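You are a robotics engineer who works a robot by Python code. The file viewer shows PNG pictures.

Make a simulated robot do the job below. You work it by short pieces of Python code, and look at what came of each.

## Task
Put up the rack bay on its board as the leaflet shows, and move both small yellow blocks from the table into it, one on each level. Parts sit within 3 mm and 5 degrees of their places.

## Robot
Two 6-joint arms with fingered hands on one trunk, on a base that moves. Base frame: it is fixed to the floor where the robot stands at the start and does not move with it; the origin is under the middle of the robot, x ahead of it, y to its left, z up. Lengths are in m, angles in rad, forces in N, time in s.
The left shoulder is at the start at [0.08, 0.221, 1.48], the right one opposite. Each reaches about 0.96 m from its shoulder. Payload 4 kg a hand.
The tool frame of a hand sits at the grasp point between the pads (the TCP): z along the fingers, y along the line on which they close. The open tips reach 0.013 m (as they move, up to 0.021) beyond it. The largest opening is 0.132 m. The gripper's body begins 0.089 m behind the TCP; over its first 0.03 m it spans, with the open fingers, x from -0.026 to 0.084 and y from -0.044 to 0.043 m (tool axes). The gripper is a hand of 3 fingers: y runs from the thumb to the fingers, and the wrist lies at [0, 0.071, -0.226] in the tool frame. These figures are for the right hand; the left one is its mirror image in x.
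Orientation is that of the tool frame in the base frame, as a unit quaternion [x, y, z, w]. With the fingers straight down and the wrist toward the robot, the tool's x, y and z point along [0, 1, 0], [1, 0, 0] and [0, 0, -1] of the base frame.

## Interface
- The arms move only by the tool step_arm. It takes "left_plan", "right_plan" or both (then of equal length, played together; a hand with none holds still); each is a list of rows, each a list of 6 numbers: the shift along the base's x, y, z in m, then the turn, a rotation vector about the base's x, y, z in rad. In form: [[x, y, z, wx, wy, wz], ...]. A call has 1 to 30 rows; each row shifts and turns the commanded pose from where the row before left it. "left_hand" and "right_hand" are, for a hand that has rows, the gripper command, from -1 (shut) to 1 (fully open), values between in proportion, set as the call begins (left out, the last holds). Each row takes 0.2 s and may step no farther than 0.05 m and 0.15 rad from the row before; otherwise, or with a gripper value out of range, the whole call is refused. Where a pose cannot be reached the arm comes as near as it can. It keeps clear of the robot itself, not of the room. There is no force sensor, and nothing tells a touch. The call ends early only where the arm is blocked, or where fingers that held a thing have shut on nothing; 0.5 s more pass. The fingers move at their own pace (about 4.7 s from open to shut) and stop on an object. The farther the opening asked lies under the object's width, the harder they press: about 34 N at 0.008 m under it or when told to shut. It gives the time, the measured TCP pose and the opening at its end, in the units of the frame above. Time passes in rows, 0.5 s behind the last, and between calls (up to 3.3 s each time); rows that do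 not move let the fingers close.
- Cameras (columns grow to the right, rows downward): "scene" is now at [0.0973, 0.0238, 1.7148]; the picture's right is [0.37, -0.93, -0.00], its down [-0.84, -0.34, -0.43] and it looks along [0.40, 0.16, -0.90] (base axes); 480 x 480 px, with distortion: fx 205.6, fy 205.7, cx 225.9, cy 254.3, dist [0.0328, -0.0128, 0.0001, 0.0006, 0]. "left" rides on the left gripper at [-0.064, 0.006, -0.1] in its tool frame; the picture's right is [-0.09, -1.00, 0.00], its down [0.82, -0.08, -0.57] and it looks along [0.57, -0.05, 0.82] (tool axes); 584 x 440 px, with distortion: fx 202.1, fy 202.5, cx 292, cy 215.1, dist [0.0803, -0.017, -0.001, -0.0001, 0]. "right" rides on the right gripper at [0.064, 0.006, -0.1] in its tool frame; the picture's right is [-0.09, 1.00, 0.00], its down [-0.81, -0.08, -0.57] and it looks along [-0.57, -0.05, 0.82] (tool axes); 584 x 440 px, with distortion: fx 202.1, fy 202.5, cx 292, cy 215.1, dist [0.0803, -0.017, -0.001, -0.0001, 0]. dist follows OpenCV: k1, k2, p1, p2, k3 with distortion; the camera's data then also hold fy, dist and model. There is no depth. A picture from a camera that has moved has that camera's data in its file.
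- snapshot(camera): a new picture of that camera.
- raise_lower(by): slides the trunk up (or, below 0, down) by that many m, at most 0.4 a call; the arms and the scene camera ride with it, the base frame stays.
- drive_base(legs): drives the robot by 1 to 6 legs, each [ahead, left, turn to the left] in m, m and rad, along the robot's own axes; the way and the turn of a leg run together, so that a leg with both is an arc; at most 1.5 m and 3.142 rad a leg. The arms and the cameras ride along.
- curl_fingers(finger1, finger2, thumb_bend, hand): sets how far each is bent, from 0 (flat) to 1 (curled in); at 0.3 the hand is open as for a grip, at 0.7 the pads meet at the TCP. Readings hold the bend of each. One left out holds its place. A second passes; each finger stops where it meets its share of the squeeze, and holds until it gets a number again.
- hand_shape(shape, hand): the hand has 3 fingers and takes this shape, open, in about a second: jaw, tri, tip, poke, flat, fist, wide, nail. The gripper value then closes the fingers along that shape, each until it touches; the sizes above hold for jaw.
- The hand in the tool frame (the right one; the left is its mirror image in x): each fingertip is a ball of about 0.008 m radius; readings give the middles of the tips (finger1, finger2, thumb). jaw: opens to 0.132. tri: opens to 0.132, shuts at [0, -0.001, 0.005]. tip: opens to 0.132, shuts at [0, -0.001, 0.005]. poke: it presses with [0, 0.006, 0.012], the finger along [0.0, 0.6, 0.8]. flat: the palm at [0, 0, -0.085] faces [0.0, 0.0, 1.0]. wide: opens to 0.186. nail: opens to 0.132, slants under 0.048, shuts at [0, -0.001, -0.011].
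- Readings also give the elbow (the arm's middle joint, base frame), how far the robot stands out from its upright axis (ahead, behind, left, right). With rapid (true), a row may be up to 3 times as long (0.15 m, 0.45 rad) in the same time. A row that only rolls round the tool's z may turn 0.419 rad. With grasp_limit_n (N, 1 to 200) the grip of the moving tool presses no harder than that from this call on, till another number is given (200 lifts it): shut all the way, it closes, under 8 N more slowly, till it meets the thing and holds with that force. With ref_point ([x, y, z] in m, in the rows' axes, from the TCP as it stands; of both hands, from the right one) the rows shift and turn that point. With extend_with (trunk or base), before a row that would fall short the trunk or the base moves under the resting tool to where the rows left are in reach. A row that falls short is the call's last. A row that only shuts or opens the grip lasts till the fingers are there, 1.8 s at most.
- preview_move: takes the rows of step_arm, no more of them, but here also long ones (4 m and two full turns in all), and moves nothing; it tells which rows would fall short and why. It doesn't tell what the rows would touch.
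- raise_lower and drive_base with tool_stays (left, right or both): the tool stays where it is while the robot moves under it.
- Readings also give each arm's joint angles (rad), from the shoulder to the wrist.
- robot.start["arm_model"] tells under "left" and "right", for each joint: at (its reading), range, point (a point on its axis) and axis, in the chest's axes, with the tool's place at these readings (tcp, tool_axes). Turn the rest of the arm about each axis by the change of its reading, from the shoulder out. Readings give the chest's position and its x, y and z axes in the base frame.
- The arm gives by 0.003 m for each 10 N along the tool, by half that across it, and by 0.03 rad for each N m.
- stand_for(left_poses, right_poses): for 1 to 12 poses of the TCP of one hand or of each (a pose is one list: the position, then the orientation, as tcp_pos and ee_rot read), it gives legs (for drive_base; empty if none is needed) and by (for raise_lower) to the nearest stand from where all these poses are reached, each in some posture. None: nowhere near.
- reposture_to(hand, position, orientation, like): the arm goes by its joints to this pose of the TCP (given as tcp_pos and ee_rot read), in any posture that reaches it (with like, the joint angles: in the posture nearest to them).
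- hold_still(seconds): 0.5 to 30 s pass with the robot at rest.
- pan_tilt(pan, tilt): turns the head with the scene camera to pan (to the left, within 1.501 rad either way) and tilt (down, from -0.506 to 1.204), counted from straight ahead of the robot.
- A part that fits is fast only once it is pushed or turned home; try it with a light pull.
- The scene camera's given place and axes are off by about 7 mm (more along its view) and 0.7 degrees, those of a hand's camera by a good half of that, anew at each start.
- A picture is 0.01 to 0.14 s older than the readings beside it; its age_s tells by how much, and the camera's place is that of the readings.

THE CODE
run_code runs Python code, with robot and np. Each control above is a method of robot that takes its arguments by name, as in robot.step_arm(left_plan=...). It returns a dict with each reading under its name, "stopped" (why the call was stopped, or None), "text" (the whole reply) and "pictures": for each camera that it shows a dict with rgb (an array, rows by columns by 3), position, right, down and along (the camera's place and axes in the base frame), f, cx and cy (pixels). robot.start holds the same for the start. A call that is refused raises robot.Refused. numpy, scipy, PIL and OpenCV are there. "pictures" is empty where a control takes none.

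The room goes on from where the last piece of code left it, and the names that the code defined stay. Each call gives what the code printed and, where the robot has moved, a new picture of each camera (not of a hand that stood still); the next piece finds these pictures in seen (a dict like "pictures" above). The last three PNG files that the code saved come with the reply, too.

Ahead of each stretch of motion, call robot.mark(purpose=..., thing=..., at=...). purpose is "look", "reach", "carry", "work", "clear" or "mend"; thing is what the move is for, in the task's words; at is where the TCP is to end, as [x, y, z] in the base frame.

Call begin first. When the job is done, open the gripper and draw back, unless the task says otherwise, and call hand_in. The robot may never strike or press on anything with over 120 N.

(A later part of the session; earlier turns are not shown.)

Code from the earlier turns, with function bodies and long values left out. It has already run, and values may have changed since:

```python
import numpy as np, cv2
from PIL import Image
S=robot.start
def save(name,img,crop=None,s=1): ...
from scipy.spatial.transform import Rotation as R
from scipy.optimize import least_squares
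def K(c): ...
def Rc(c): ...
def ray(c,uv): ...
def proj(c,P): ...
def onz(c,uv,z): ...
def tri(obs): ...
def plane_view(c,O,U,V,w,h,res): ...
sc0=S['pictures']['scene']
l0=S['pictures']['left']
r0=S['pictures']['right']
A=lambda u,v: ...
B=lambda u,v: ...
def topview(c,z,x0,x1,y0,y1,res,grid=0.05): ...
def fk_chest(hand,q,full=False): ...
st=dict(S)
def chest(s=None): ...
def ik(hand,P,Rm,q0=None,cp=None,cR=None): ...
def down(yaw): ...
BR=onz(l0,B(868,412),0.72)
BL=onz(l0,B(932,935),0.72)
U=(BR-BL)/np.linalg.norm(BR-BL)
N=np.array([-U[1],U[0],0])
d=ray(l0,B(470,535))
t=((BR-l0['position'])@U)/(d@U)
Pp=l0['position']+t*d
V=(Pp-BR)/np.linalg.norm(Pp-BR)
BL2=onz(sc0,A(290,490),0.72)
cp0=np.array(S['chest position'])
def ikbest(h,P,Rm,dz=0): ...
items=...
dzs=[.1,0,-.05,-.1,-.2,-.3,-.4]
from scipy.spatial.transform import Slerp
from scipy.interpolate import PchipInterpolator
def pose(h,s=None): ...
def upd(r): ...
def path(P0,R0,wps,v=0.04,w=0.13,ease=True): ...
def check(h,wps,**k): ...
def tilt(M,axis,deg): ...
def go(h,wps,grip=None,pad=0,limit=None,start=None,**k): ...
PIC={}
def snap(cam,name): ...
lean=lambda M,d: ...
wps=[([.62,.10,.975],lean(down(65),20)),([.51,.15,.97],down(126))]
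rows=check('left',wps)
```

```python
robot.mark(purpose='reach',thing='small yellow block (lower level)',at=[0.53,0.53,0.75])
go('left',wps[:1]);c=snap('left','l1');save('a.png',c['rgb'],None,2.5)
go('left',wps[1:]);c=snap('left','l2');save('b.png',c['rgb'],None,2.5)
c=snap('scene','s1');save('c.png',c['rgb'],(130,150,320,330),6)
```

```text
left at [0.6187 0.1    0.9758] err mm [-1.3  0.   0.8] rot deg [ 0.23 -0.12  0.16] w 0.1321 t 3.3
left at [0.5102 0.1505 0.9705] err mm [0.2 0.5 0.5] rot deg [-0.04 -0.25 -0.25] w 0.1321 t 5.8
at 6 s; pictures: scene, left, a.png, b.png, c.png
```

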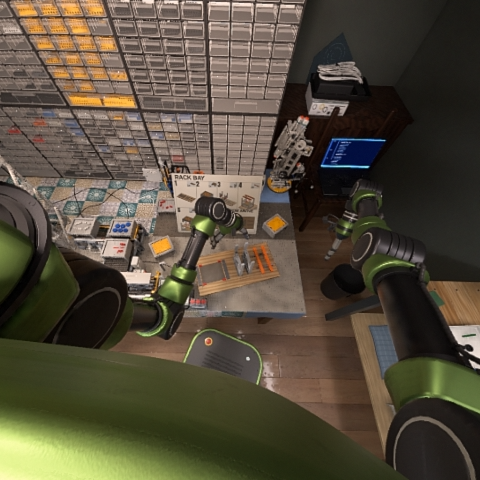

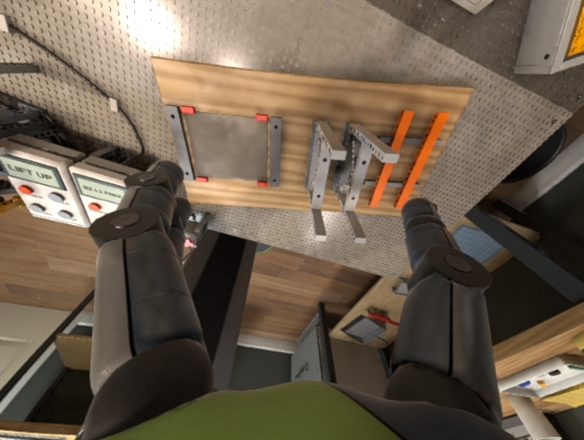

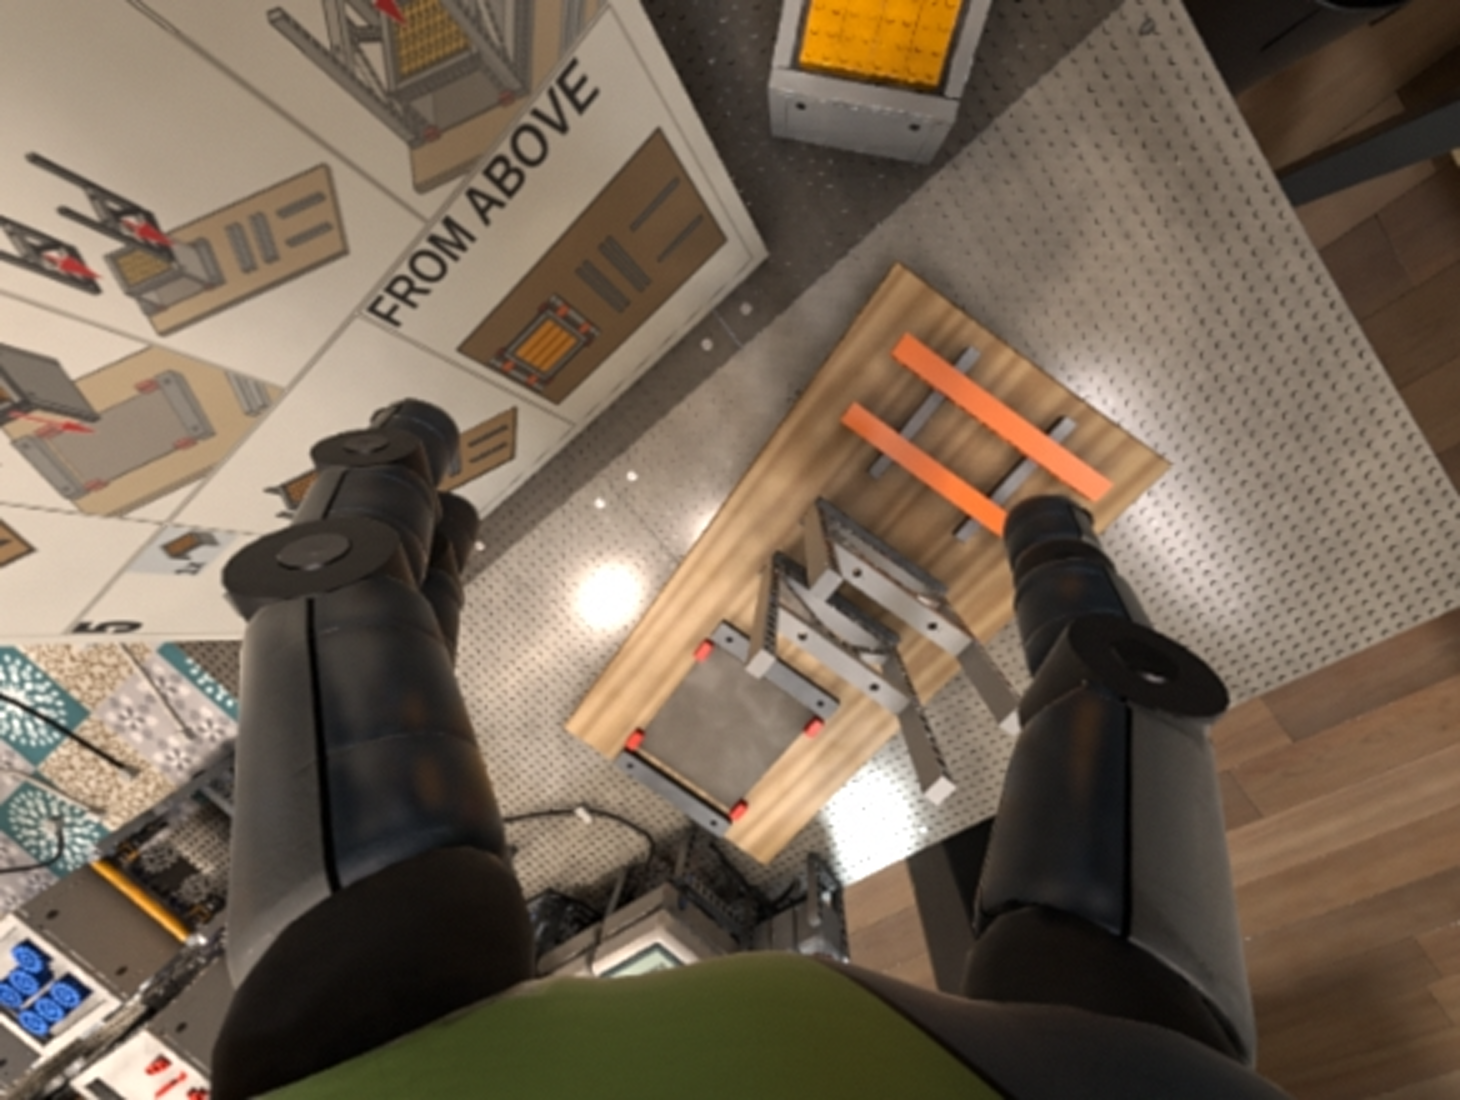

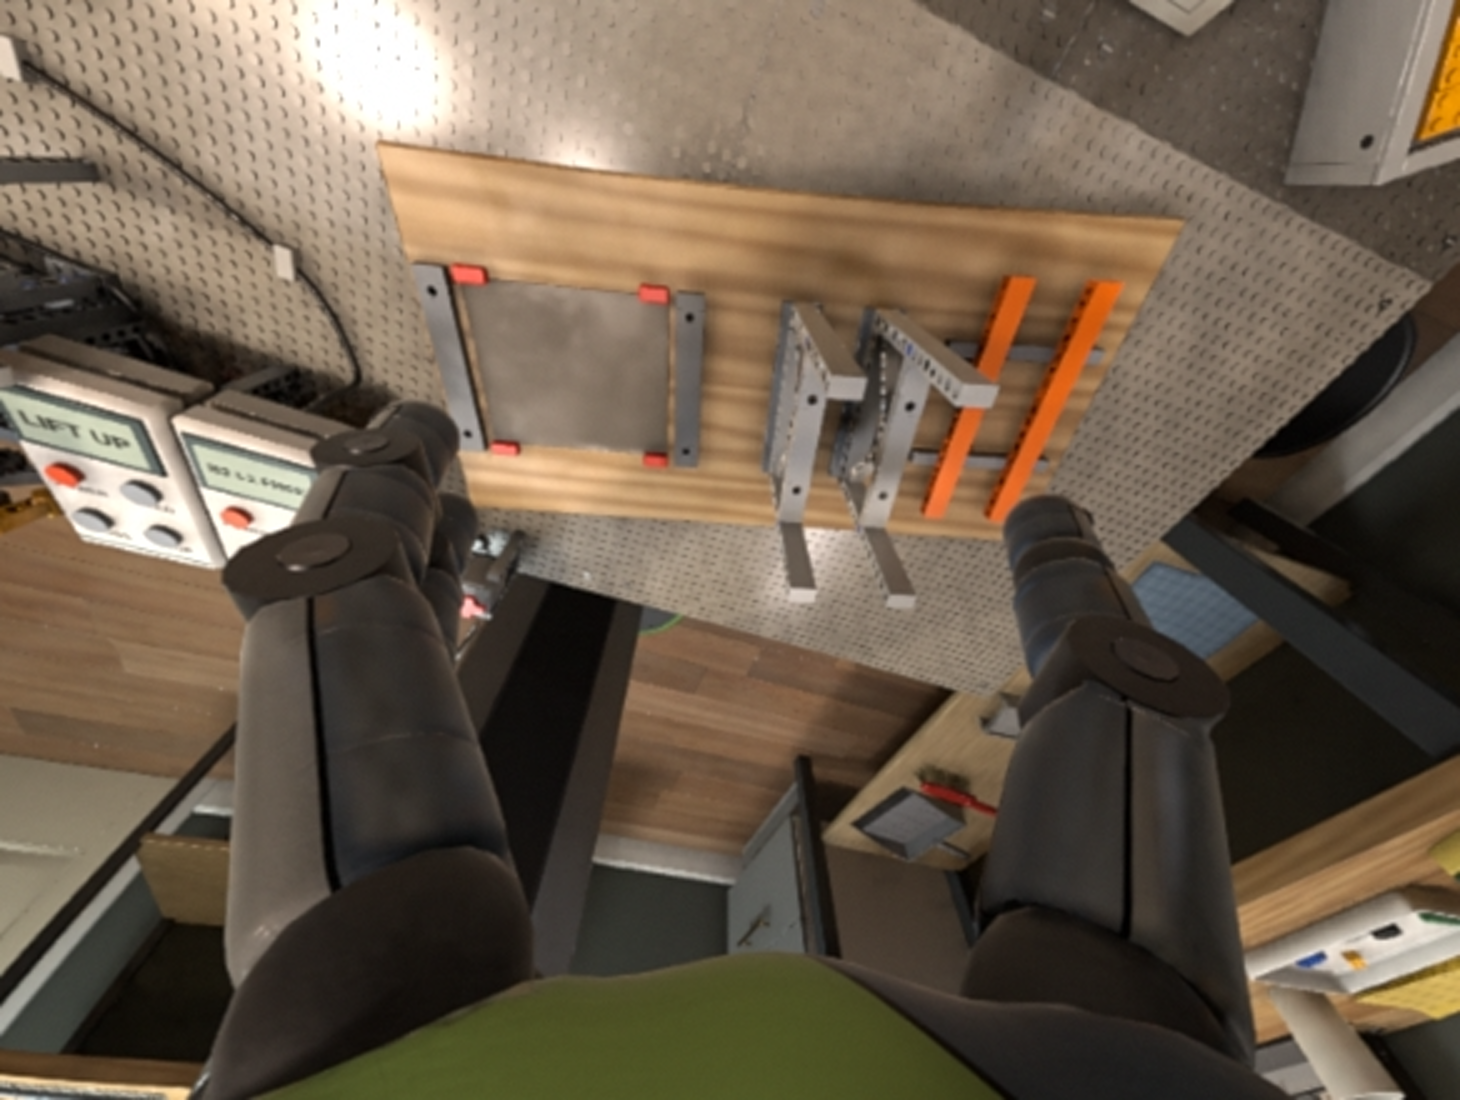

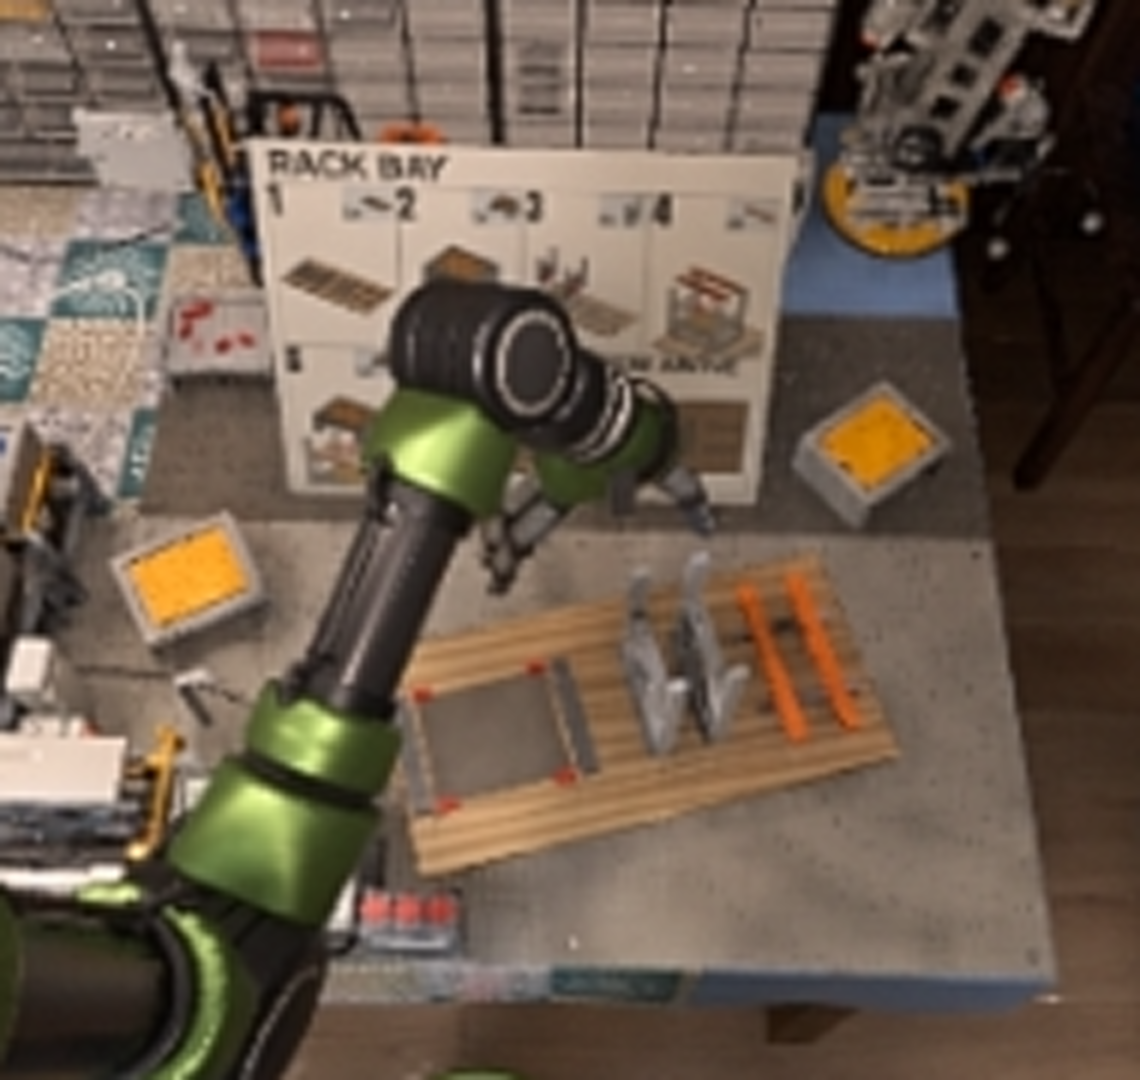

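```python
go('left',[([.475,.24,.96],down(129)),([.47,.32,.91],down(132))]);c=snap('left','l3');save('a.png',c['rgb'],None,2.5)
c=snap('scene','s2');save('c.png',c['rgb'],(130,150,320,330),6)
```

```text
left at [0.469  0.3209 0.9098] err mm [-1.   0.9 -0.2] rot deg [-0.02  0.36 -0.06] w 0.1321 t 7.7
at 8 s; pictures: scene, left, a.png, c.png
```

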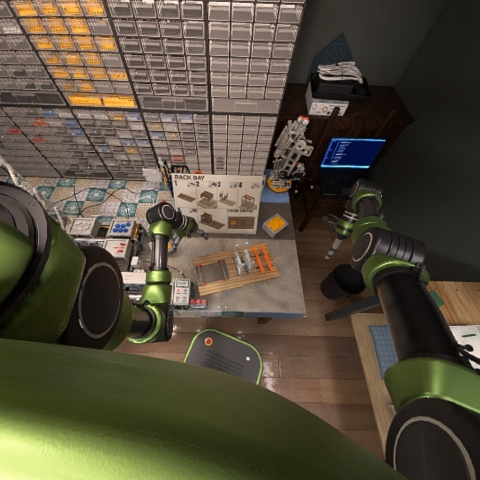

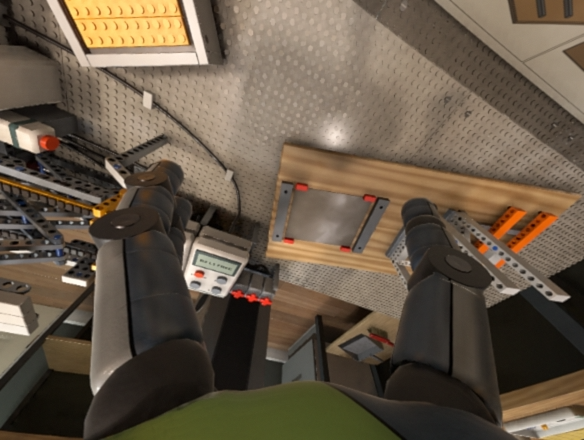

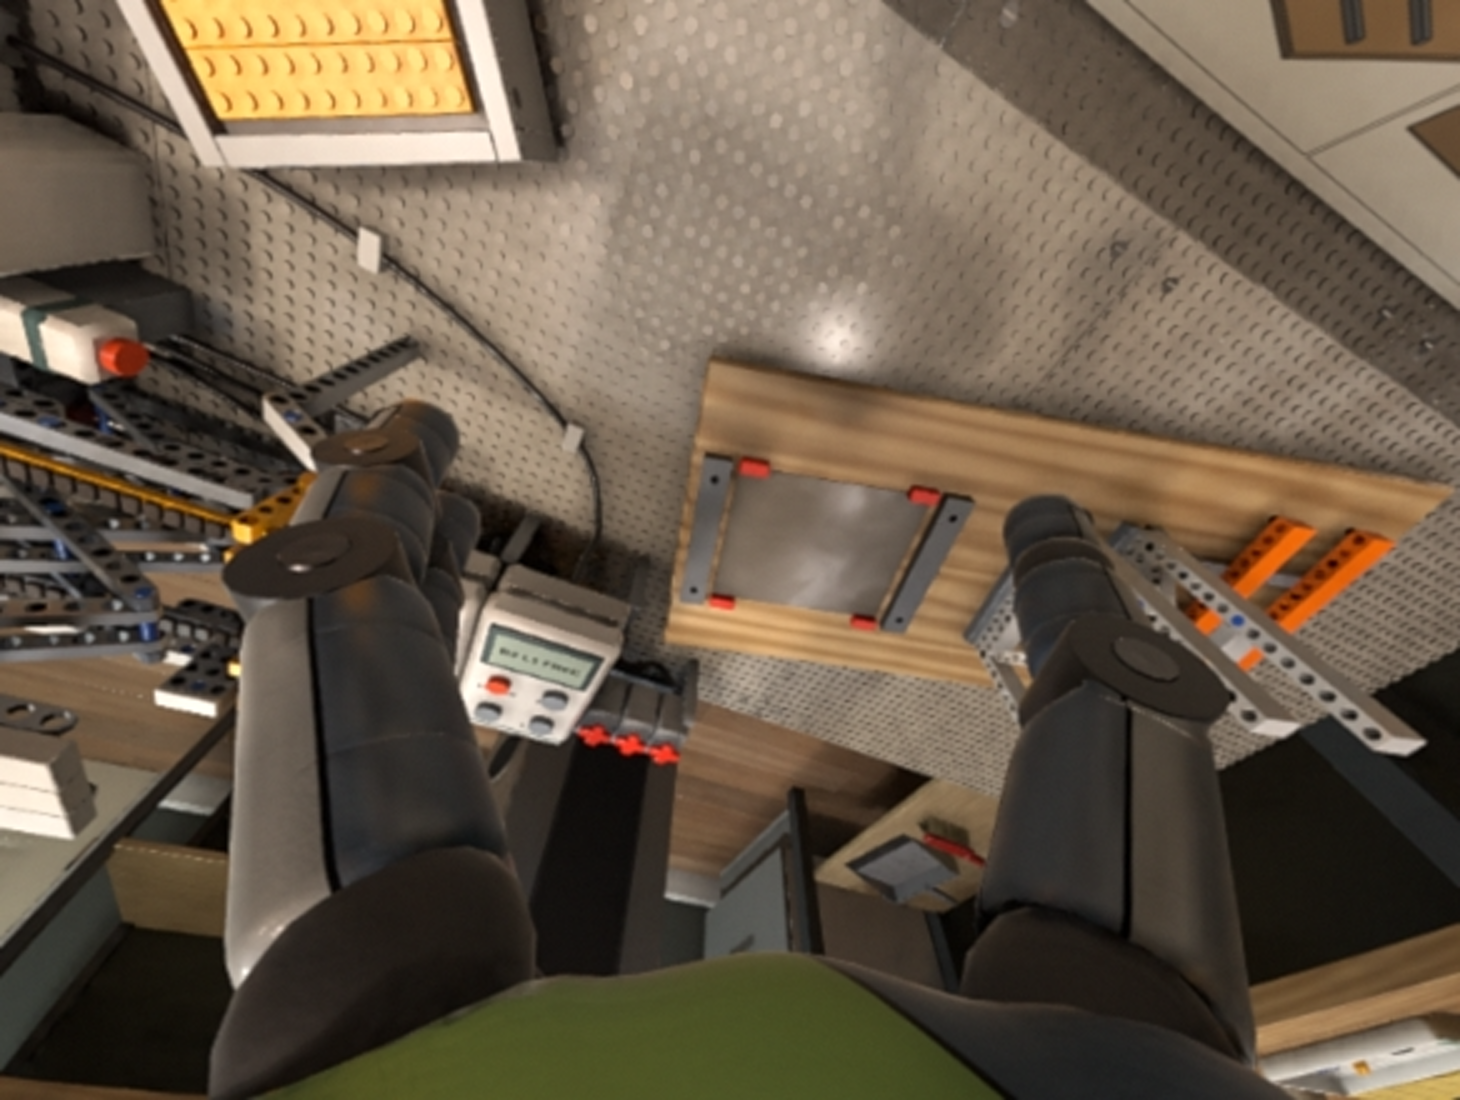

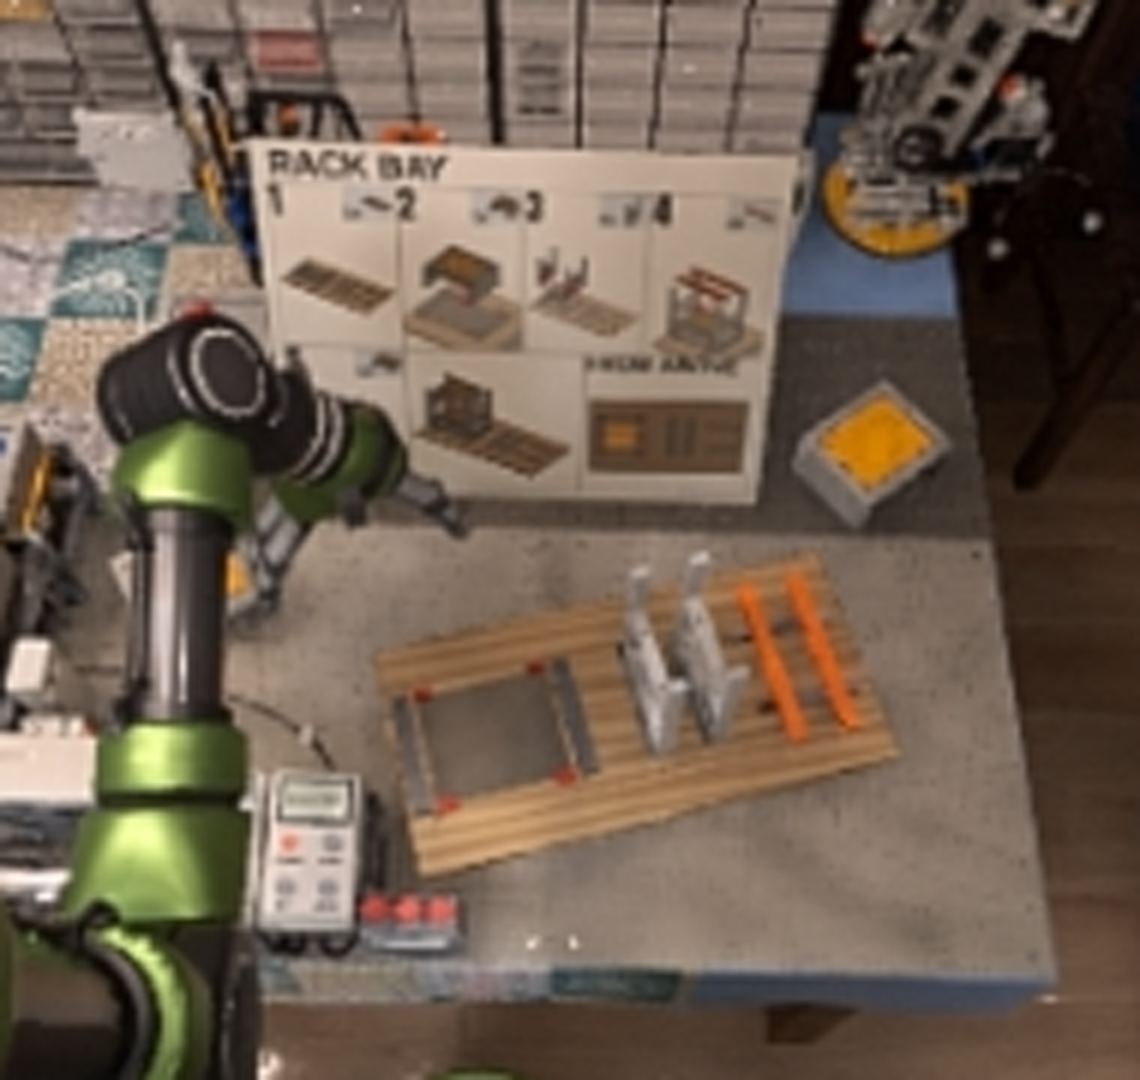

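```python
def blob(c,uv,r=4,dark=True):
    g=c['rgb'].astype(float).mean(2);s=8
    uv=np.array(uv,float)
    for it in range(3):
        xs=np.arange(-r,r+.01,1/s);X,Y=np.meshgrid(xs,xs)
        p=cv2.remap(g.astype(np.float32),(X+uv[0]).astype(np.float32),(Y+uv[1]).astype(np.float32),cv2.INTER_CUBIC)
        if not dark:p=-p
        rr=np.hypot(X,Y);bg=np.median(p[(rr>r*.8)&(rr<=r)]);cen=rr<r*.6
        mn=p[cen].min();th=(bg+mn)/2
        n,lab=cv2.connectedComponents(((p<th)&(rr<=r)).astype(np.uint8))
        k=lab[np.unravel_index(np.where(cen,p,1e9).argmin(),p.shape)]
        w=(lab==k)*np.minimum(th-p,(th-mn)*.5)
        uv=uv+[(w*X).sum()/w.sum(),(w*Y).sum()/w.sum()]
    return uv
def sheet(items,name,r=12,s=10,cols=5):
    tiles=[]
    for lab,c,uv in items:
        xs=(np.arange(2*r*s)+.5)/s-r;X,Y=np.meshgrid(xs,xs)
        t=cv2.remap(c['rgb'],(X+uv[0]).astype(np.float32),(Y+uv[1]).astype(np.float32),cv2.INTER_CUBIC).copy()
        cv2.drawMarker(t,(r*s,r*s),(0,255,0),0,9,1);cv2.putText(t,lab,(2,14),0,.5,(0,255,255),1);cv2.rectangle(t,(0,0),(2*r*s-1,2*r*s-1),(255,255,255),1)
        tiles.append(t)
    while len(tiles)%cols:tiles.append(np.zeros_like(tiles[0]))
    Image.fromarray(np.vstack([np.hstack(tiles[i:i+cols]) for i in range(0,len(tiles),cols)])).save(name)
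OBS={}
def add(pt,pic,uv): OBS.setdefault(pt,{})[pic]=np.array(uv,float)
raw={'hLf':{'l0':(1374,958),'l1':(630,765),'l2':(431,290),'l3':(714,479)},
'hLn':{'l1':(713,823),'l2':(467,434),'l3':(695,590)},
'hRf':{'l1':(729,639),'l2':(689,317),'l3':(953,518)},
'hRn':{'l1':(821,703),'l2':(686,451),'l3':(899,619)},
'f1f':{'l0':(1410,714),'l1':(802,636),'l2':(812,400)},
'f1n':{'l1':(874,687),'l2':(796,490)},
'f2f':{'l0':(1373,586),'l1':(857,572),'l2':(909,406)},
'f2n':{'l1':(932,625),'l2':(883,495)},
'bR1':{'l0':(785,343),'l1':(799,105)},'bR2':{'l0':(858,238),'l1':(914,126),'l2':(1367,141)}}
it=[]
for p,d in raw.items():
    for k,uv in d.items():
        q=blob(PIC[k],B(*uv),7 if (k=='l0' and p[0]=='f') else 4);add(p,k,q);it.append((p+' '+k,PIC[k],q))
sheet(it,'a.png',r=10,cols=6)
for p,d in OBS.items(): print(p,*tri([(PIC[k],uv) for k,uv in d.items()]))
for k in('l0','l1','l2','l3'):
    c=PIC[k];p,m=pose('left',c['st']);print(m.T@(c['position']-p),R.from_matrix(m.T@Rc(c)).as_rotvec())
```

```text
hLf [0.4151 0.2792 0.7692] [array([-1. , -1.7]), array([-0.4, -0.3]), array([-1.3, -0.7]), array([-0.1,  1.5])]
hLn [0.3506 0.2316 0.7678] [array([ 0.1, -0.8]), array([-0.5, -0.4]), array([-0.2,  0.8])]
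hRf [0.4959 0.1701 0.7675] [array([-0.1, -0.8]), array([-0.4, -0.5]), array([-0.5,  1.1])]
hRn [0.4317 0.1224 0.7679] [array([-0. , -0.7]), array([-0.3, -0.4]), array([-0.3,  0.9])]
f1f [0.5206 0.1113 0.8433] [array([ 0.6, -0.4]), array([-0.7, -0. ]), array([0.2, 0.3])]
f1n [0.4821 0.0824 0.8417] [array([-0.1, -0.2]), array([-0. ,  0.2])]
f2f [0.5476 0.075  0.8433] [array([ 0.9, -0.5]), array([-0.8, -0.1]), array([0.2, 0.3])]
f2n [0.509  0.046  0.8414] [array([-0.2, -0.2]), array([-0. ,  0.2])]
bR1 [0.7612 0.0419 0.7956] [array([0.5, 0. ]), array([-0.2, -0.6])]
bR2 [ 0.7359 -0.0049  0.7889] [array([ 0.8, -0.9]), array([-1.1,  0.1]), array([0.6, 0. ])]
[-0.063   0.0058 -0.1023] [-0.4634  0.5074 -1.6049]
[-0.064   0.0069 -0.1   ] [-0.4622  0.5078 -1.6044]
[-0.064   0.0081 -0.1004] [-0.4611  0.51   -1.6073]
[-0.0656  0.0075 -0.0996] [-0.4632  0.5072 -1.6059]
at 8 s; pictures: a.png
```

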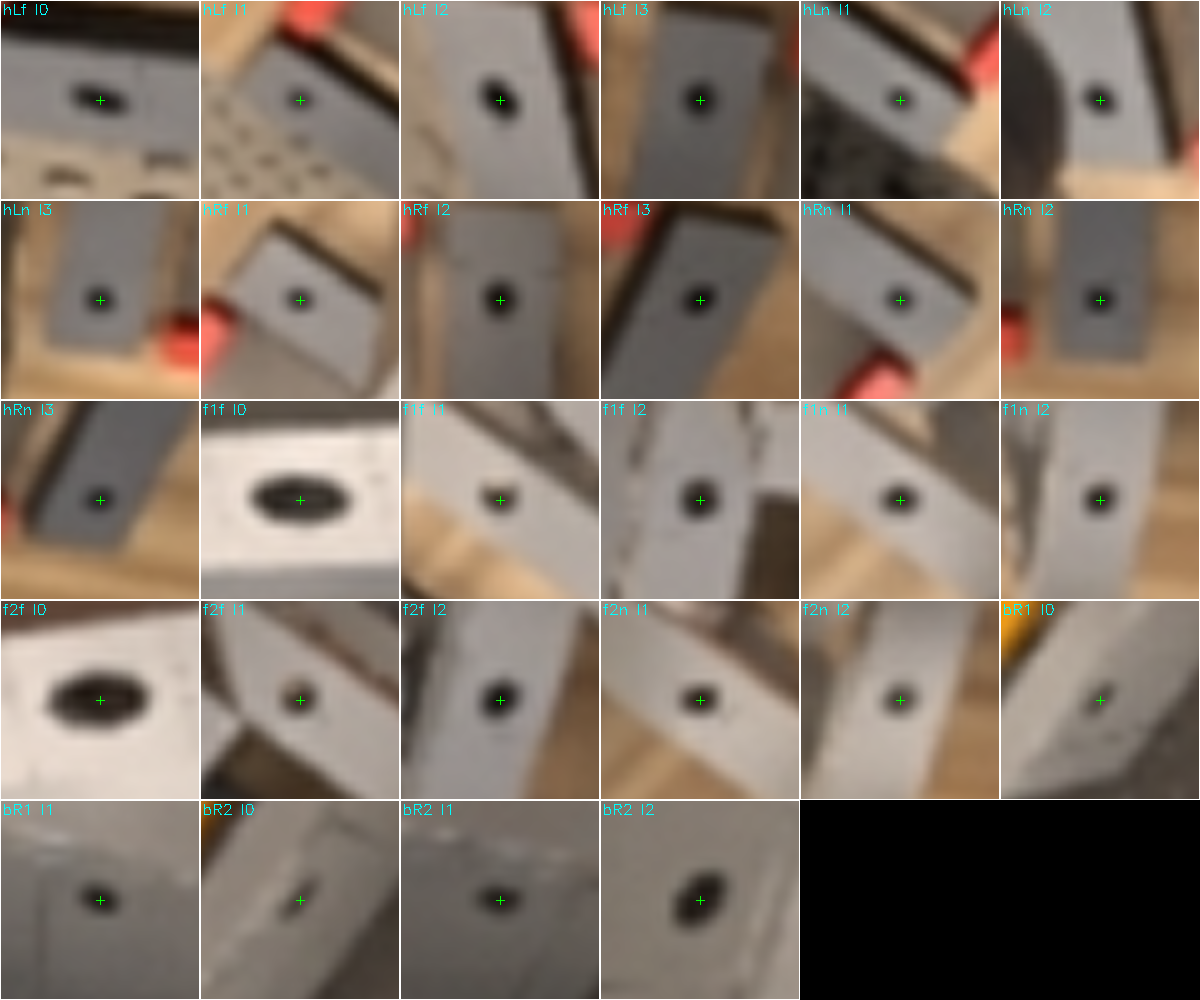

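```python
CAL={'left':np.zeros(6),'right':np.zeros(6),'scene':np.zeros(6)};DP={}
def cc(k,cal=None,dp=None):
    c=dict(PIC[k]);x=CAL[c['cam']] if cal is None else cal
    dp=DP.get(k,np.zeros(6)) if dp is None else dp
    M=Rc(c);c['position']=c['position']+M@x[:3]+dp[:3];M=R.from_rotvec(dp[3:]).as_matrix()@M@R.from_rotvec(x[3:]).as_matrix()
    c['right'],c['down'],c['along']=M.T;return c
PT={}
def ba(sp=1e-5,sr=1e-5,px=0.2,verbose=True):
    names=[p for p in OBS if len(OBS[p])>1];pics=sorted({k for p in names for k in OBS[p]});cams=sorted({PIC[k]['cam'] for k in pics})
    P0=np.array([tri([(cc(k),uv) for k,uv in OBS[p].items()])[0] for p in names])
    per={k:([i for i,p in enumerate(names) if k in OBS[p]],np.array([OBS[p][k] for p in names if k in OBS[p]])) for k in pics}
    nc=6*len(cams);npp=6*len(pics)
    def f(x):
        P=x[nc+npp:].reshape(-1,3);res=[]
        for j,k in enumerate(pics):
            i=cams.index(PIC[k]['cam']);c=cc(k,x[6*i:6*i+6],x[nc+6*j:nc+6*j+6])
            res.append(np.nan_to_num((proj(c,P[per[k][0]])-per[k][1]).ravel())/px)
        for i,cm in enumerate(cams): res.append(x[6*i:6*i+6]/np.r_[[.003]*3,[.006]*3]/(2 if cm=='scene' else 1))
        res.append((x[nc:nc+npp].reshape(-1,6)/np.r_[[sp]*3,[sr]*3]).ravel())
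        return np.concatenate(res)
    x0=np.r_[np.concatenate([CAL[c] for c in cams]),np.zeros(npp),P0.ravel()]
    r=least_squares(f,x0,loss='soft_l1',f_scale=2,x_scale=1e-3);x=r.x
    sd=np.sqrt(np.diag(np.linalg.inv(r.jac.T@r.jac)))
    for i,cm in enumerate(cams): CAL[cm]=x[6*i:6*i+6];print(cm,'cal mm/mrad',(CAL[cm]*1e3).round(1),'sd',(sd[6*i:6*i+6]*1e3).round(1))
    for j,k in enumerate(pics): DP[k]=x[nc+6*j:nc+6*j+6]
    P=x[nc+npp:].reshape(-1,3);SD=sd[nc+npp:].reshape(-1,3)
    for i,p in enumerate(names):
        PT[p]=P[i]
        if verbose:print(p,P[i],(SD[i]*1e3).round(1),{k:tuple((proj(cc(k),P[i])[0]-uv).round(1).tolist()) for k,uv in OBS[p].items()})
    if sp>1e-5:
        for k in pics:print(k,(DP[k]*1e3).round(1))
    print('cost',r.cost)
ba()
for k in('l0','l1','l2','l3'):
    c=PIC[k];cp,cR=chest(c['st']);p,m=fk_chest('left',c['st']['left_joint angles']);p=cp+cR@p;m=cR@m;print(m.T@(c['position']-p),R.from_matrix(m.T@Rc(c)).as_rotvec(),c['st']['chest position'],c['st']['robot x, y, heading'],c['st']['right_tcp_pos'])
```

```text
left cal mm/mrad [-2.7  6.6 -9.1  8.8 -6.8  2.8] sd [0.5 1.1 1.3 1.  1.2 1. ]
hLf [0.4138 0.2843 0.7768] [0.4 0.4 1.7] {'l0': (0.0, -0.1), 'l1': (0.1, 0.2), 'l2': (0.0, -0.2), 'l3': (-0.0, 0.1)}
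hLn [0.3494 0.237  0.7765] [0.5 0.5 1.8] {'l1': (0.2, 0.3), 'l2': (0.1, -0.4), 'l3': (-0.0, 0.0)}
hRf [0.4945 0.1745 0.7762] [0.4 0.4 1.8] {'l1': (0.2, -0.1), 'l2': (-0.1, -0.2), 'l3': (-0.0, 0.2)}
hRn [0.4298 0.1271 0.7758] [0.4 0.5 1.8] {'l1': (0.2, 0.0), 'l2': (-0.1, -0.4), 'l3': (-0.0, 0.2)}
f1f [0.5187 0.1148 0.851 ] [0.4 0.4 1.8] {'l0': (-0.1, -0.0), 'l1': (-0.1, 0.1), 'l2': (0.0, 0.2)}
f1n [0.4803 0.0864 0.85  ] [0.4 0.5 2.1] {'l1': (0.1, 0.1), 'l2': (0.0, -0.1)}
f2f [0.5456 0.0779 0.8512] [0.4 0.4 1.8] {'l0': (-0.1, -0.0), 'l1': (-0.1, 0.1), 'l2': (0.0, 0.3)}
f2n [0.5072 0.0496 0.8496] [0.4 0.6 2.1] {'l1': (0.0, 0.0), 'l2': (0.0, -0.1)}
bR1 [0.7652 0.043  0.7951] [0.9 0.4 2.2] {'l0': (0.0, 0.0), 'l1': (-0.0, -0.0)}
bR2 [ 0.7369 -0.0048  0.7938] [0.7 0.5 2.1] {'l0': (0.1, -0.2), 'l1': (-0.2, 0.1), 'l2': (0.1, -0.0)}
cost 21.439714048010266
[-0.0622  0.0078 -0.0971] [-0.4605  0.5136 -1.6047] [0.0064, -0.0015, 1.4804] [0.0001, -0.001, 0.0] [0.6678, -0.2409, 0.9527]
[-0.0649  0.0073 -0.0958] [-0.4651  0.513  -1.603 ] [0.0059, -0.0012, 1.4804] [0.0001, -0.001, 0.0] [0.6681, -0.2405, 0.9525]
[-0.0682  0.005  -0.0995] [-0.4641  0.5092 -1.6073] [0.0039, -0.0013, 1.4783] [0.0001, -0.001, 0.0] [0.6679, -0.2399, 0.9547]
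[-0.0694  0.0054 -0.0992] [-0.4669  0.5072 -1.6072] [0.0039, -0.0011, 1.4783] [0.0001, -0.001, 0.0] [0.6679, -0.2397, 0.9546]
at 8 s; pictures: none, as the robot has not moved
```

```python
def tipsheet(k,name,cals):
    it=[];tiles=[]
    for cal in cals:
        c=cc(k,cal,np.zeros(6));h=c['cam'];p,m=pose(h,c['st'])
        img=cv2.resize(c['rgb'],None,fx=5,fy=5,interpolation=cv2.INTER_CUBIC);img=(255*(img/255.)**.6).astype(np.uint8)
        row=[]
        for t in c['st'][h+'_fingertips']:
            P=p+m@np.array(t);d=P-c['position'];d/=np.linalg.norm(d);a=np.cross(d,[0,0,1]);a/=np.linalg.norm(a);b=np.cross(d,a)
            ring=proj(c,[P+.008*(a*np.cos(u)+b*np.sin(u)) for u in np.linspace(0,6.28,40)])
            cv2.polylines(img,[((ring+.5)*5-.5).astype(np.int32)],True,(0,255,0),1)
        for t in c['st'][h+'_fingertips'][::2]:
            u,v=(proj(c,p+m@np.array(t))[0]*5).astype(int);row.append(img[v-180:v+260,u-250:u+250])
        tiles.append(np.vstack(row))
    Image.fromarray(np.hstack(tiles)).save(name)
c1=CAL['left'].copy()
ba(.0007,.0012)
tipsheet('l1','a.png',[np.zeros(6),c1,CAL['left']])
```

```text
left cal mm/mrad [-2.  -0.4 -0.3  6.8 -1.4  1.8] sd [1.2 1.9 2.3 2.5 2.5 3.2]
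hLf [0.4151 0.2826 0.7654] [1.2 1.3 3.4] {'l0': (-0.0, -0.0), 'l1': (0.1, 0.1), 'l2': (-0.0, -0.0), 'l3': (0.0, -0.0)}
hLn [0.3508 0.235  0.7655] [1.3 1.4 3.4] {'l1': (0.1, 0.0), 'l2': (-0.0, -0.1), 'l3': (0.0, -0.0)}
hRf [0.4963 0.1728 0.7653] [0.9 1.  3.4] {'l1': (0.0, 0.0), 'l2': (0.0, -0.0), 'l3': (-0.0, 0.0)}
hRn [0.4316 0.125  0.765 ] [0.9 1.1 3.4] {'l1': (0.0, 0.0), 'l2': (0.0, -0.1), 'l3': (-0.0, 0.1)}
f1f [0.5203 0.1131 0.8383] [0.8 0.9 3.2] {'l0': (-0.0, -0.0), 'l1': (-0.1, -0.0), 'l2': (-0.0, 0.1)}
f1n [0.4816 0.0844 0.8377] [0.9 1.  3.3] {'l1': (0.0, 0.0), 'l2': (0.0, -0.0)}
f2f [0.5477 0.076  0.8383] [0.8 0.8 3.3] {'l0': (-0.0, -0.0), 'l1': (-0.1, -0.1), 'l2': (-0.0, 0.1)}
f2n [0.5088 0.0472 0.8372] [0.9 0.9 3.3] {'l1': (0.0, 0.0), 'l2': (0.0, -0.0)}
bR1 [0.7699 0.0413 0.7805] [2.  1.1 4. ] {'l0': (0.0, 0.0), 'l1': (-0.0, -0.0)}
bR2 [ 0.7408 -0.0069  0.7817] [1.7 1.1 3.6] {'l0': (0.1, -0.0), 'l1': (-0.0, -0.0), 'l2': (0.0, -0.0)}
l0 [ 0.1 -0.3 -0.7 -0.4 -0.2 -0.5]
l1 [-0.1  0.3  0.3  0.3  0.7  1.4]
l2 [ 0.2  0.2  0.2  0.2 -0.8 -0.6]
l3 [-0.2 -0.2  0.1 -0.3  0.1 -0.3]
cost 4.743573901689959
at 8 s; pictures: a.png
```

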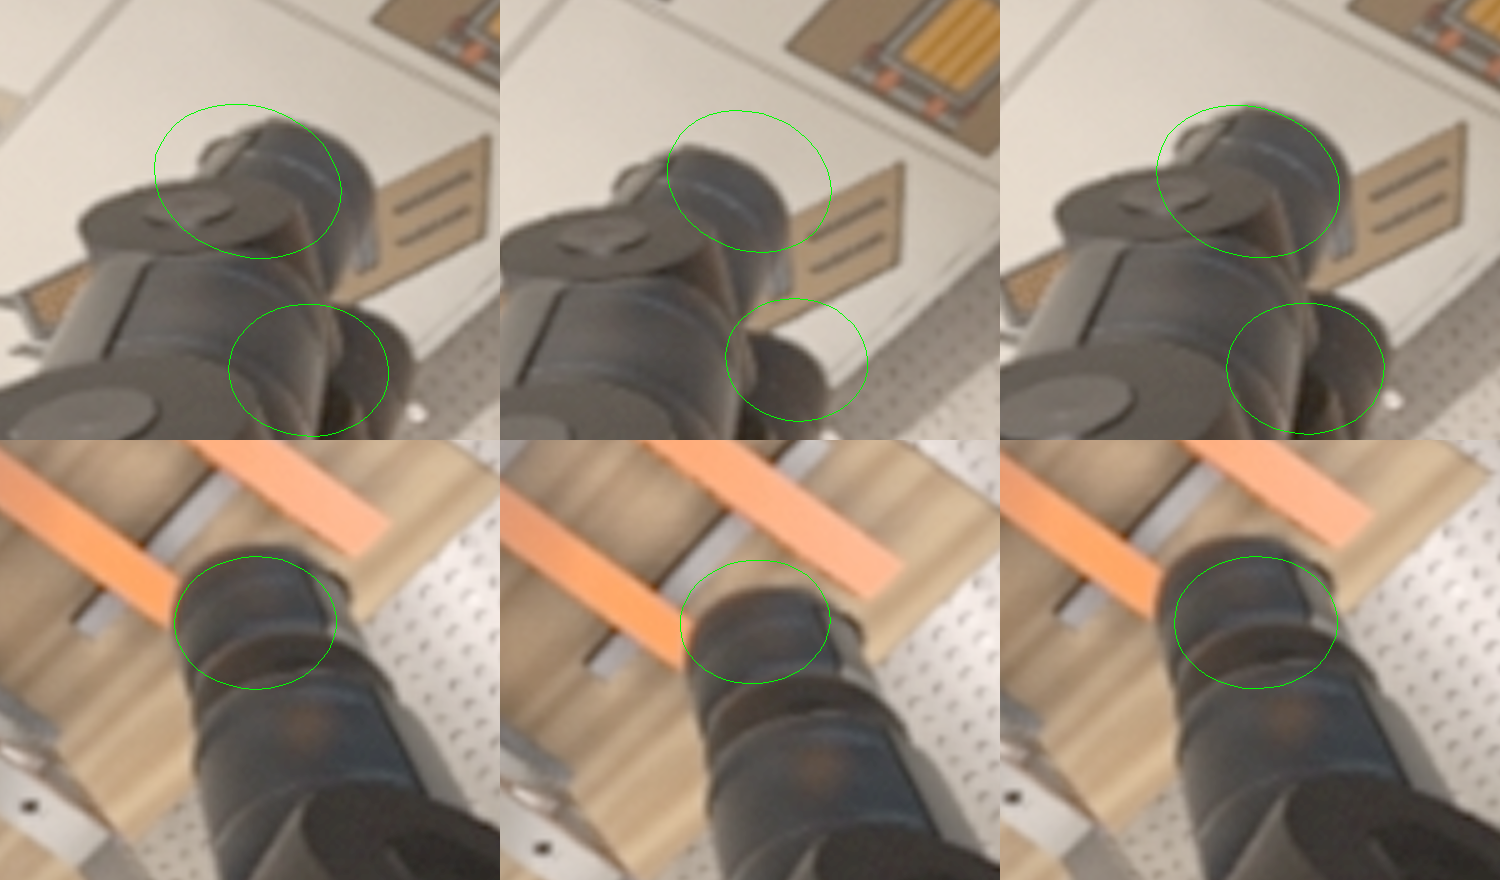

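```python
MOUNT={'left':(np.array([-.064,.0062,-.1003]),R.from_rotvec([-.4625,.508,-1.6056]).as_matrix())}
Mx=np.diag([-1,1,1.]);MOUNT['right']=(Mx@MOUNT['left'][0],Mx@MOUNT['left'][1]@Mx)
def toolpose(k):
    # mean of the two noisy readings of the tool's pose
    c=PIC[k];h=c['cam'];p,m=pose(h,c['st']);t,M=MOUNT[h]
    m2=Rc(c)@M.T;mm=R.from_matrix([m,m2]).mean().as_matrix();p2=c['position']-mm@t
    return (p+p2)/2,mm
_base={}
def cc(k,cal=None,dp=None):
    c=dict(PIC[k]);x=CAL[c['cam']] if cal is None else cal
    dp=DP.get(k,np.zeros(6)) if dp is None else dp
    if k not in _base or _base[k][2] is not PIC[k]:
        if c['cam']=='scene':_base[k]=(c['position'],Rc(c),PIC[k])
        else:
            p,m=toolpose(k);t,M=MOUNT[c['cam']];_base[k]=(p+m@t,m@M,PIC[k])
    P,M,_=_base[k]
    c['position']=P+M@x[:3]+dp[:3];M=R.from_rotvec(dp[3:]).as_matrix()@M@R.from_rotvec(x[3:]).as_matrix()
    c['right'],c['down'],c['along']=M.T;return c
raw={'cRf':{'l0':(967,286),'l1':(897,262),'l2':(1185,221),'l3':(1453,489)},'cLf':{'l1':(566,726),'l2':(379,146),'l3':(712,362)},'cLn':{'l1':(766,864),'l3':(667,640)}}
it=[]
for p,d in raw.items():
    for k,uv in d.items(): it.append((p+' '+k,PIC[k],B(*uv)))
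sheet(it,'a.png',r=10,cols=5)
ba(.0005,.001)
def boardframe():
    global O,BU,BV,BM,YAW
    O=np.mean([PT[k] for k in('hLf','hLn','hRf','hRn')],0)
    u=PT['hRf']+PT['hRn']-PT['hLf']-PT['hLn'];v=PT['hRf']-PT['hRn']+PT['hLf']-PT['hLn']
    print('spacing',np.linalg.norm(u)/2,np.linalg.norm(v)/2)
    u=u*1.7+np.array([v[1],-v[0],0]);u[2]=0;BU=u/np.linalg.norm(u);BV=np.array([-BU[1],BU[0],0]);BM=np.array([BU,BV,[0,0,1]]).T;YAW=np.degrees(np.arctan2(BU[1],BU[0]));print('O',O,'yaw',YAW)
toB=lambda P:(np.array(P)-O)@BM*1000
fromB=lambda b:O+np.array(b,float)/1000@BM.T
boardframe()
for p in PT:print(p,toB(PT[p]).round(1))
for p,d in raw.items():
    P,e=tri([(cc(k),B(*uv)) for k,uv in d.items()]);print(p,P,toB(P).round(1),e)
for n,d in {'leaf':{'l0':(868,412),'l1':(768,255),'l2':(1188,36)},'bRbot':{'l0':(899,213),'l1':(931,165),'l2':(1287,182)},'bRtop':{'l0':(866,186),'l1':(960,101),'l2':(1377,184)},'clip':{'l2':(286,262),'l3':(573,436),'l1':(584,816)}}.items():
    P,e=tri([(cc(k),B(*uv)) for k,uv in d.items()]);print(n,P,toB(P).round(1),e)
```

```text
left cal mm/mrad [-1.8 -0.5 -0.2  7.  -0.9  1.7] sd [1.  1.8 2.2 2.1 2.2 2.8]
hLf [0.4155 0.2815 0.7655] [1.  1.1 3.2] {'l0': (-0.0, -0.0), 'l1': (0.0, 0.1), 'l2': (-0.0, 0.0), 'l3': (0.0, -0.0)}
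hLn [0.3513 0.2339 0.7656] [1.1 1.2 3.2] {'l1': (0.1, 0.1), 'l2': (-0.0, -0.1), 'l3': (0.0, -0.0)}
hRf [0.4968 0.1719 0.7655] [0.8 0.9 3.2] {'l1': (0.0, 0.0), 'l2': (0.0, -0.0), 'l3': (-0.0, 0.0)}
hRn [0.4321 0.1242 0.7652] [0.8 0.9 3.2] {'l1': (0.0, 0.0), 'l2': (0.0, -0.1), 'l3': (-0.0, 0.0)}
f1f [0.5208 0.1123 0.8383] [0.7 0.8 3.1] {'l0': (-0.0, 0.0), 'l1': (-0.1, -0.1), 'l2': (-0.0, 0.1)}
f1n [0.4821 0.0836 0.8378] [0.8 0.8 3.1] {'l1': (0.0, 0.0), 'l2': (0.0, -0.0)}
f2f [0.548  0.0752 0.8383] [0.7 0.7 3.1] {'l0': (0.0, 0.0), 'l1': (-0.1, -0.1), 'l2': (-0.0, 0.1)}
f2n [0.5093 0.0466 0.8374] [0.8 0.8 3.2] {'l1': (0.0, 0.0), 'l2': (0.0, -0.0)}
bR1 [0.7699 0.0406 0.7806] [1.7 0.9 3.8] {'l0': (0.0, 0.0), 'l1': (-0.0, -0.0)}
bR2 [ 0.7407 -0.0075  0.7819] [1.5 0.9 3.4] {'l0': (0.1, -0.0), 'l1': (-0.0, 0.0), 'l2': (0.0, -0.0)}
l0 [-0.  -0.1 -0.2 -0.3 -0.1 -0.7]
l1 [0.1 0.2 0.  0.4 0.5 0.8]
l2 [ 0.  -0.   0.2 -0.1 -0.5  0.1]
l3 [-0.1 -0.  -0.  -0.1  0.  -0.2]
cost 3.577559863863071
spacing 0.1363598600776855 0.0801140092413555
O [0.4239 0.2029 0.7654] yaw -53.54045277572399
hLf [-68.2  39.9   0. ]
hLn [-68.1 -39.9   0.1]
hRf [68.2 40.2  0. ]
hRn [ 68.2 -40.2  -0.2]
f1f [130.4  24.1  72.9]
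f1n [130.5 -24.1  72.4]
f2f [176.4  23.9  72.9]
f2n [176.4 -24.3  71.9]
bR1 [336.1 181.8  15.1]
bR2 [357.4 129.8  16.4]
cRf [0.6917 0.0059 0.7558] [317.5  98.3  -9.6] [array([-0.4,  0. ]), array([ 0.2, -0. ]), array([-0.5, -0.2]), array([0.1, 0.3])]
cLf [0.4555 0.325  0.7561] [-79.5  98.   -9.3] [array([-0. ,  0.2]), array([ 0.4, -0.1]), array([-0.1, -0. ])]
cLn [0.2978 0.2083 0.7564] [-79.3 -98.2  -9. ] [array([-0.1, -0.3]), array([-0.1,  0.3])]
leaf [0.7223 0.0731 0.7515] [281.7 162.8 -14. ] [array([0.2, 0.1]), array([ 0.2, -0.3]), array([-0. , -0.2])]
bRbot [ 0.7328 -0.0215  0.7473] [364.  115.1 -18.1] [array([ 0.3, -0.1]), array([-0.6, -0.7]), array([-0.5,  0.9])]
bRtop [ 0.7414 -0.028   0.7822] [374.3 118.1  16.8] [array([ 1.6, -1.5]), array([-0.4,  1.1]), array([ 2.7, -2.5])]
clip [0.3708 0.3464 0.751 ] [-147.    42.5  -14.4] [array([-0.4,  0.1]), array([-0.2,  0.7]), array([-0.1, -0.7])]
at 8 s; pictures: a.png
```

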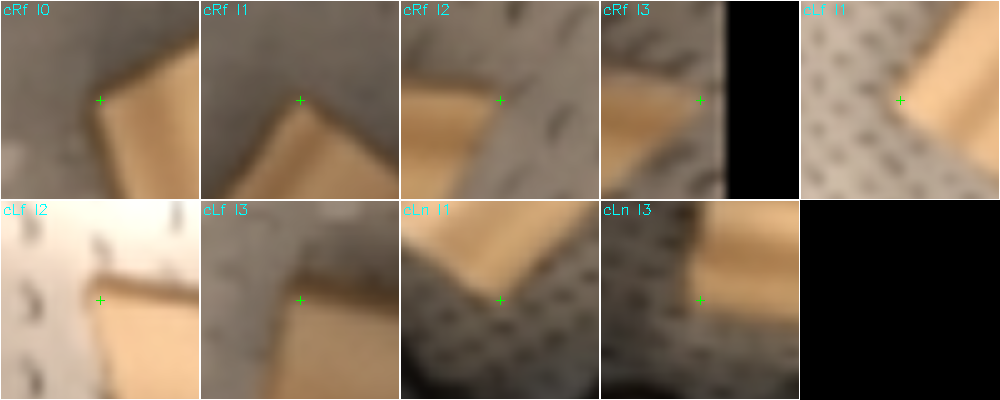

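```python
def bview(k,z,u0,u1,v0,v1,res=.2,g=20,gam=1):
    im=plane_view(cc(k),fromB([u0,v1,z]),BU,-BV,(u1-u0)/1e3,(v1-v0)/1e3,res/1e3)
    im=(255*(im/255.)**gam).astype(np.uint8)
    for u in np.arange(np.ceil(u0/g)*g,u1,g):
        x=int(round((u-u0)/res));cv2.putText(im,'%d'%u,(x-10,12),0,.4,(0,255,255),1)
        for v in np.arange(np.ceil(v0/g)*g,v1,g):cv2.drawMarker(im,(x,int(round((v1-v)/res))),(0,255,255),0,5,1)
    for v in np.arange(np.ceil(v0/g)*g,v1,g):cv2.putText(im,'%d'%v,(2,int((v1-v)/res)+4),0,.4,(0,255,255),1)
    return im
save('a.png',np.vstack([bview('l2',-5,-90,330,-90,90,.3),bview('l1',-5,-90,330,-90,90,.3)]))
save('b.png',np.hstack([cv2.resize(PIC['l0']['rgb'][0:160,235:375],None,fx=6,fy=6,interpolation=cv2.INTER_CUBIC),np.vstack([cv2.resize(PIC['l1']['rgb'][0:80,295:405],None,fx=6,fy=6,interpolation=cv2.INTER_CUBIC),cv2.resize(PIC['l2']['rgb'][0:80,474:584],None,fx=6,fy=6,interpolation=cv2.INTER_CUBIC)])]))
c=cc('l3');Pb=onz(c,B(557,158),.749);print(Pb)
for z in(.785,.79,.795,.8):
    a,b=onz(c,B(521,160),z),onz(c,B(203,165),z);print(z,a,b,np.linalg.norm(a-b),np.degrees(np.arctan2(*(b-a)[1::-1])))
for z in (.79,.795):
    Q=[onz(cc('l0'),B(*p),z) for p in[(712,30),(625,229),(753,357),(868,187)]];print(np.array(Q),[np.linalg.norm(Q[i]-Q[i-1]) for i in range(4)])
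```

```text
[0.4627 0.4215 0.749 ]
0.785 [0.4599 0.4224 0.785 ] [0.378  0.4919 0.785 ] 0.1073961290571719 139.6820323271919
0.79 [0.461  0.4213 0.79  ] [0.381  0.4892 0.79  ] 0.10500207837163199 139.68203232719188
0.795 [0.4622 0.4201 0.795 ] [0.384  0.4865 0.795 ] 0.10260802768609198 139.6820323271919
0.8 [0.4634 0.419  0.8   ] [0.387  0.4838 0.8   ] 0.10021397700055203 139.68203232719185
[[ 0.8219 -0.0743  0.79  ]
 [ 0.8672  0.0004  0.79  ]
 [ 0.7824  0.0499  0.79  ]
 [ 0.7397 -0.0253  0.79  ]] [np.float64(0.09570886736911317), np.float64(0.08735030153685189), np.float64(0.09821784518431412), np.float64(0.08649648315768353)]
[[ 0.819  -0.0727  0.795 ]
 [ 0.8635  0.0005  0.795 ]
 [ 0.7802  0.0491  0.795 ]
 [ 0.7383 -0.0247  0.795 ]] [np.float64(0.09390213331548482), np.float64(0.08570135542851816), np.float64(0.09636374816648896), np.float64(0.08486365491578848)]
at 8 s; pictures: a.png, b.png
```

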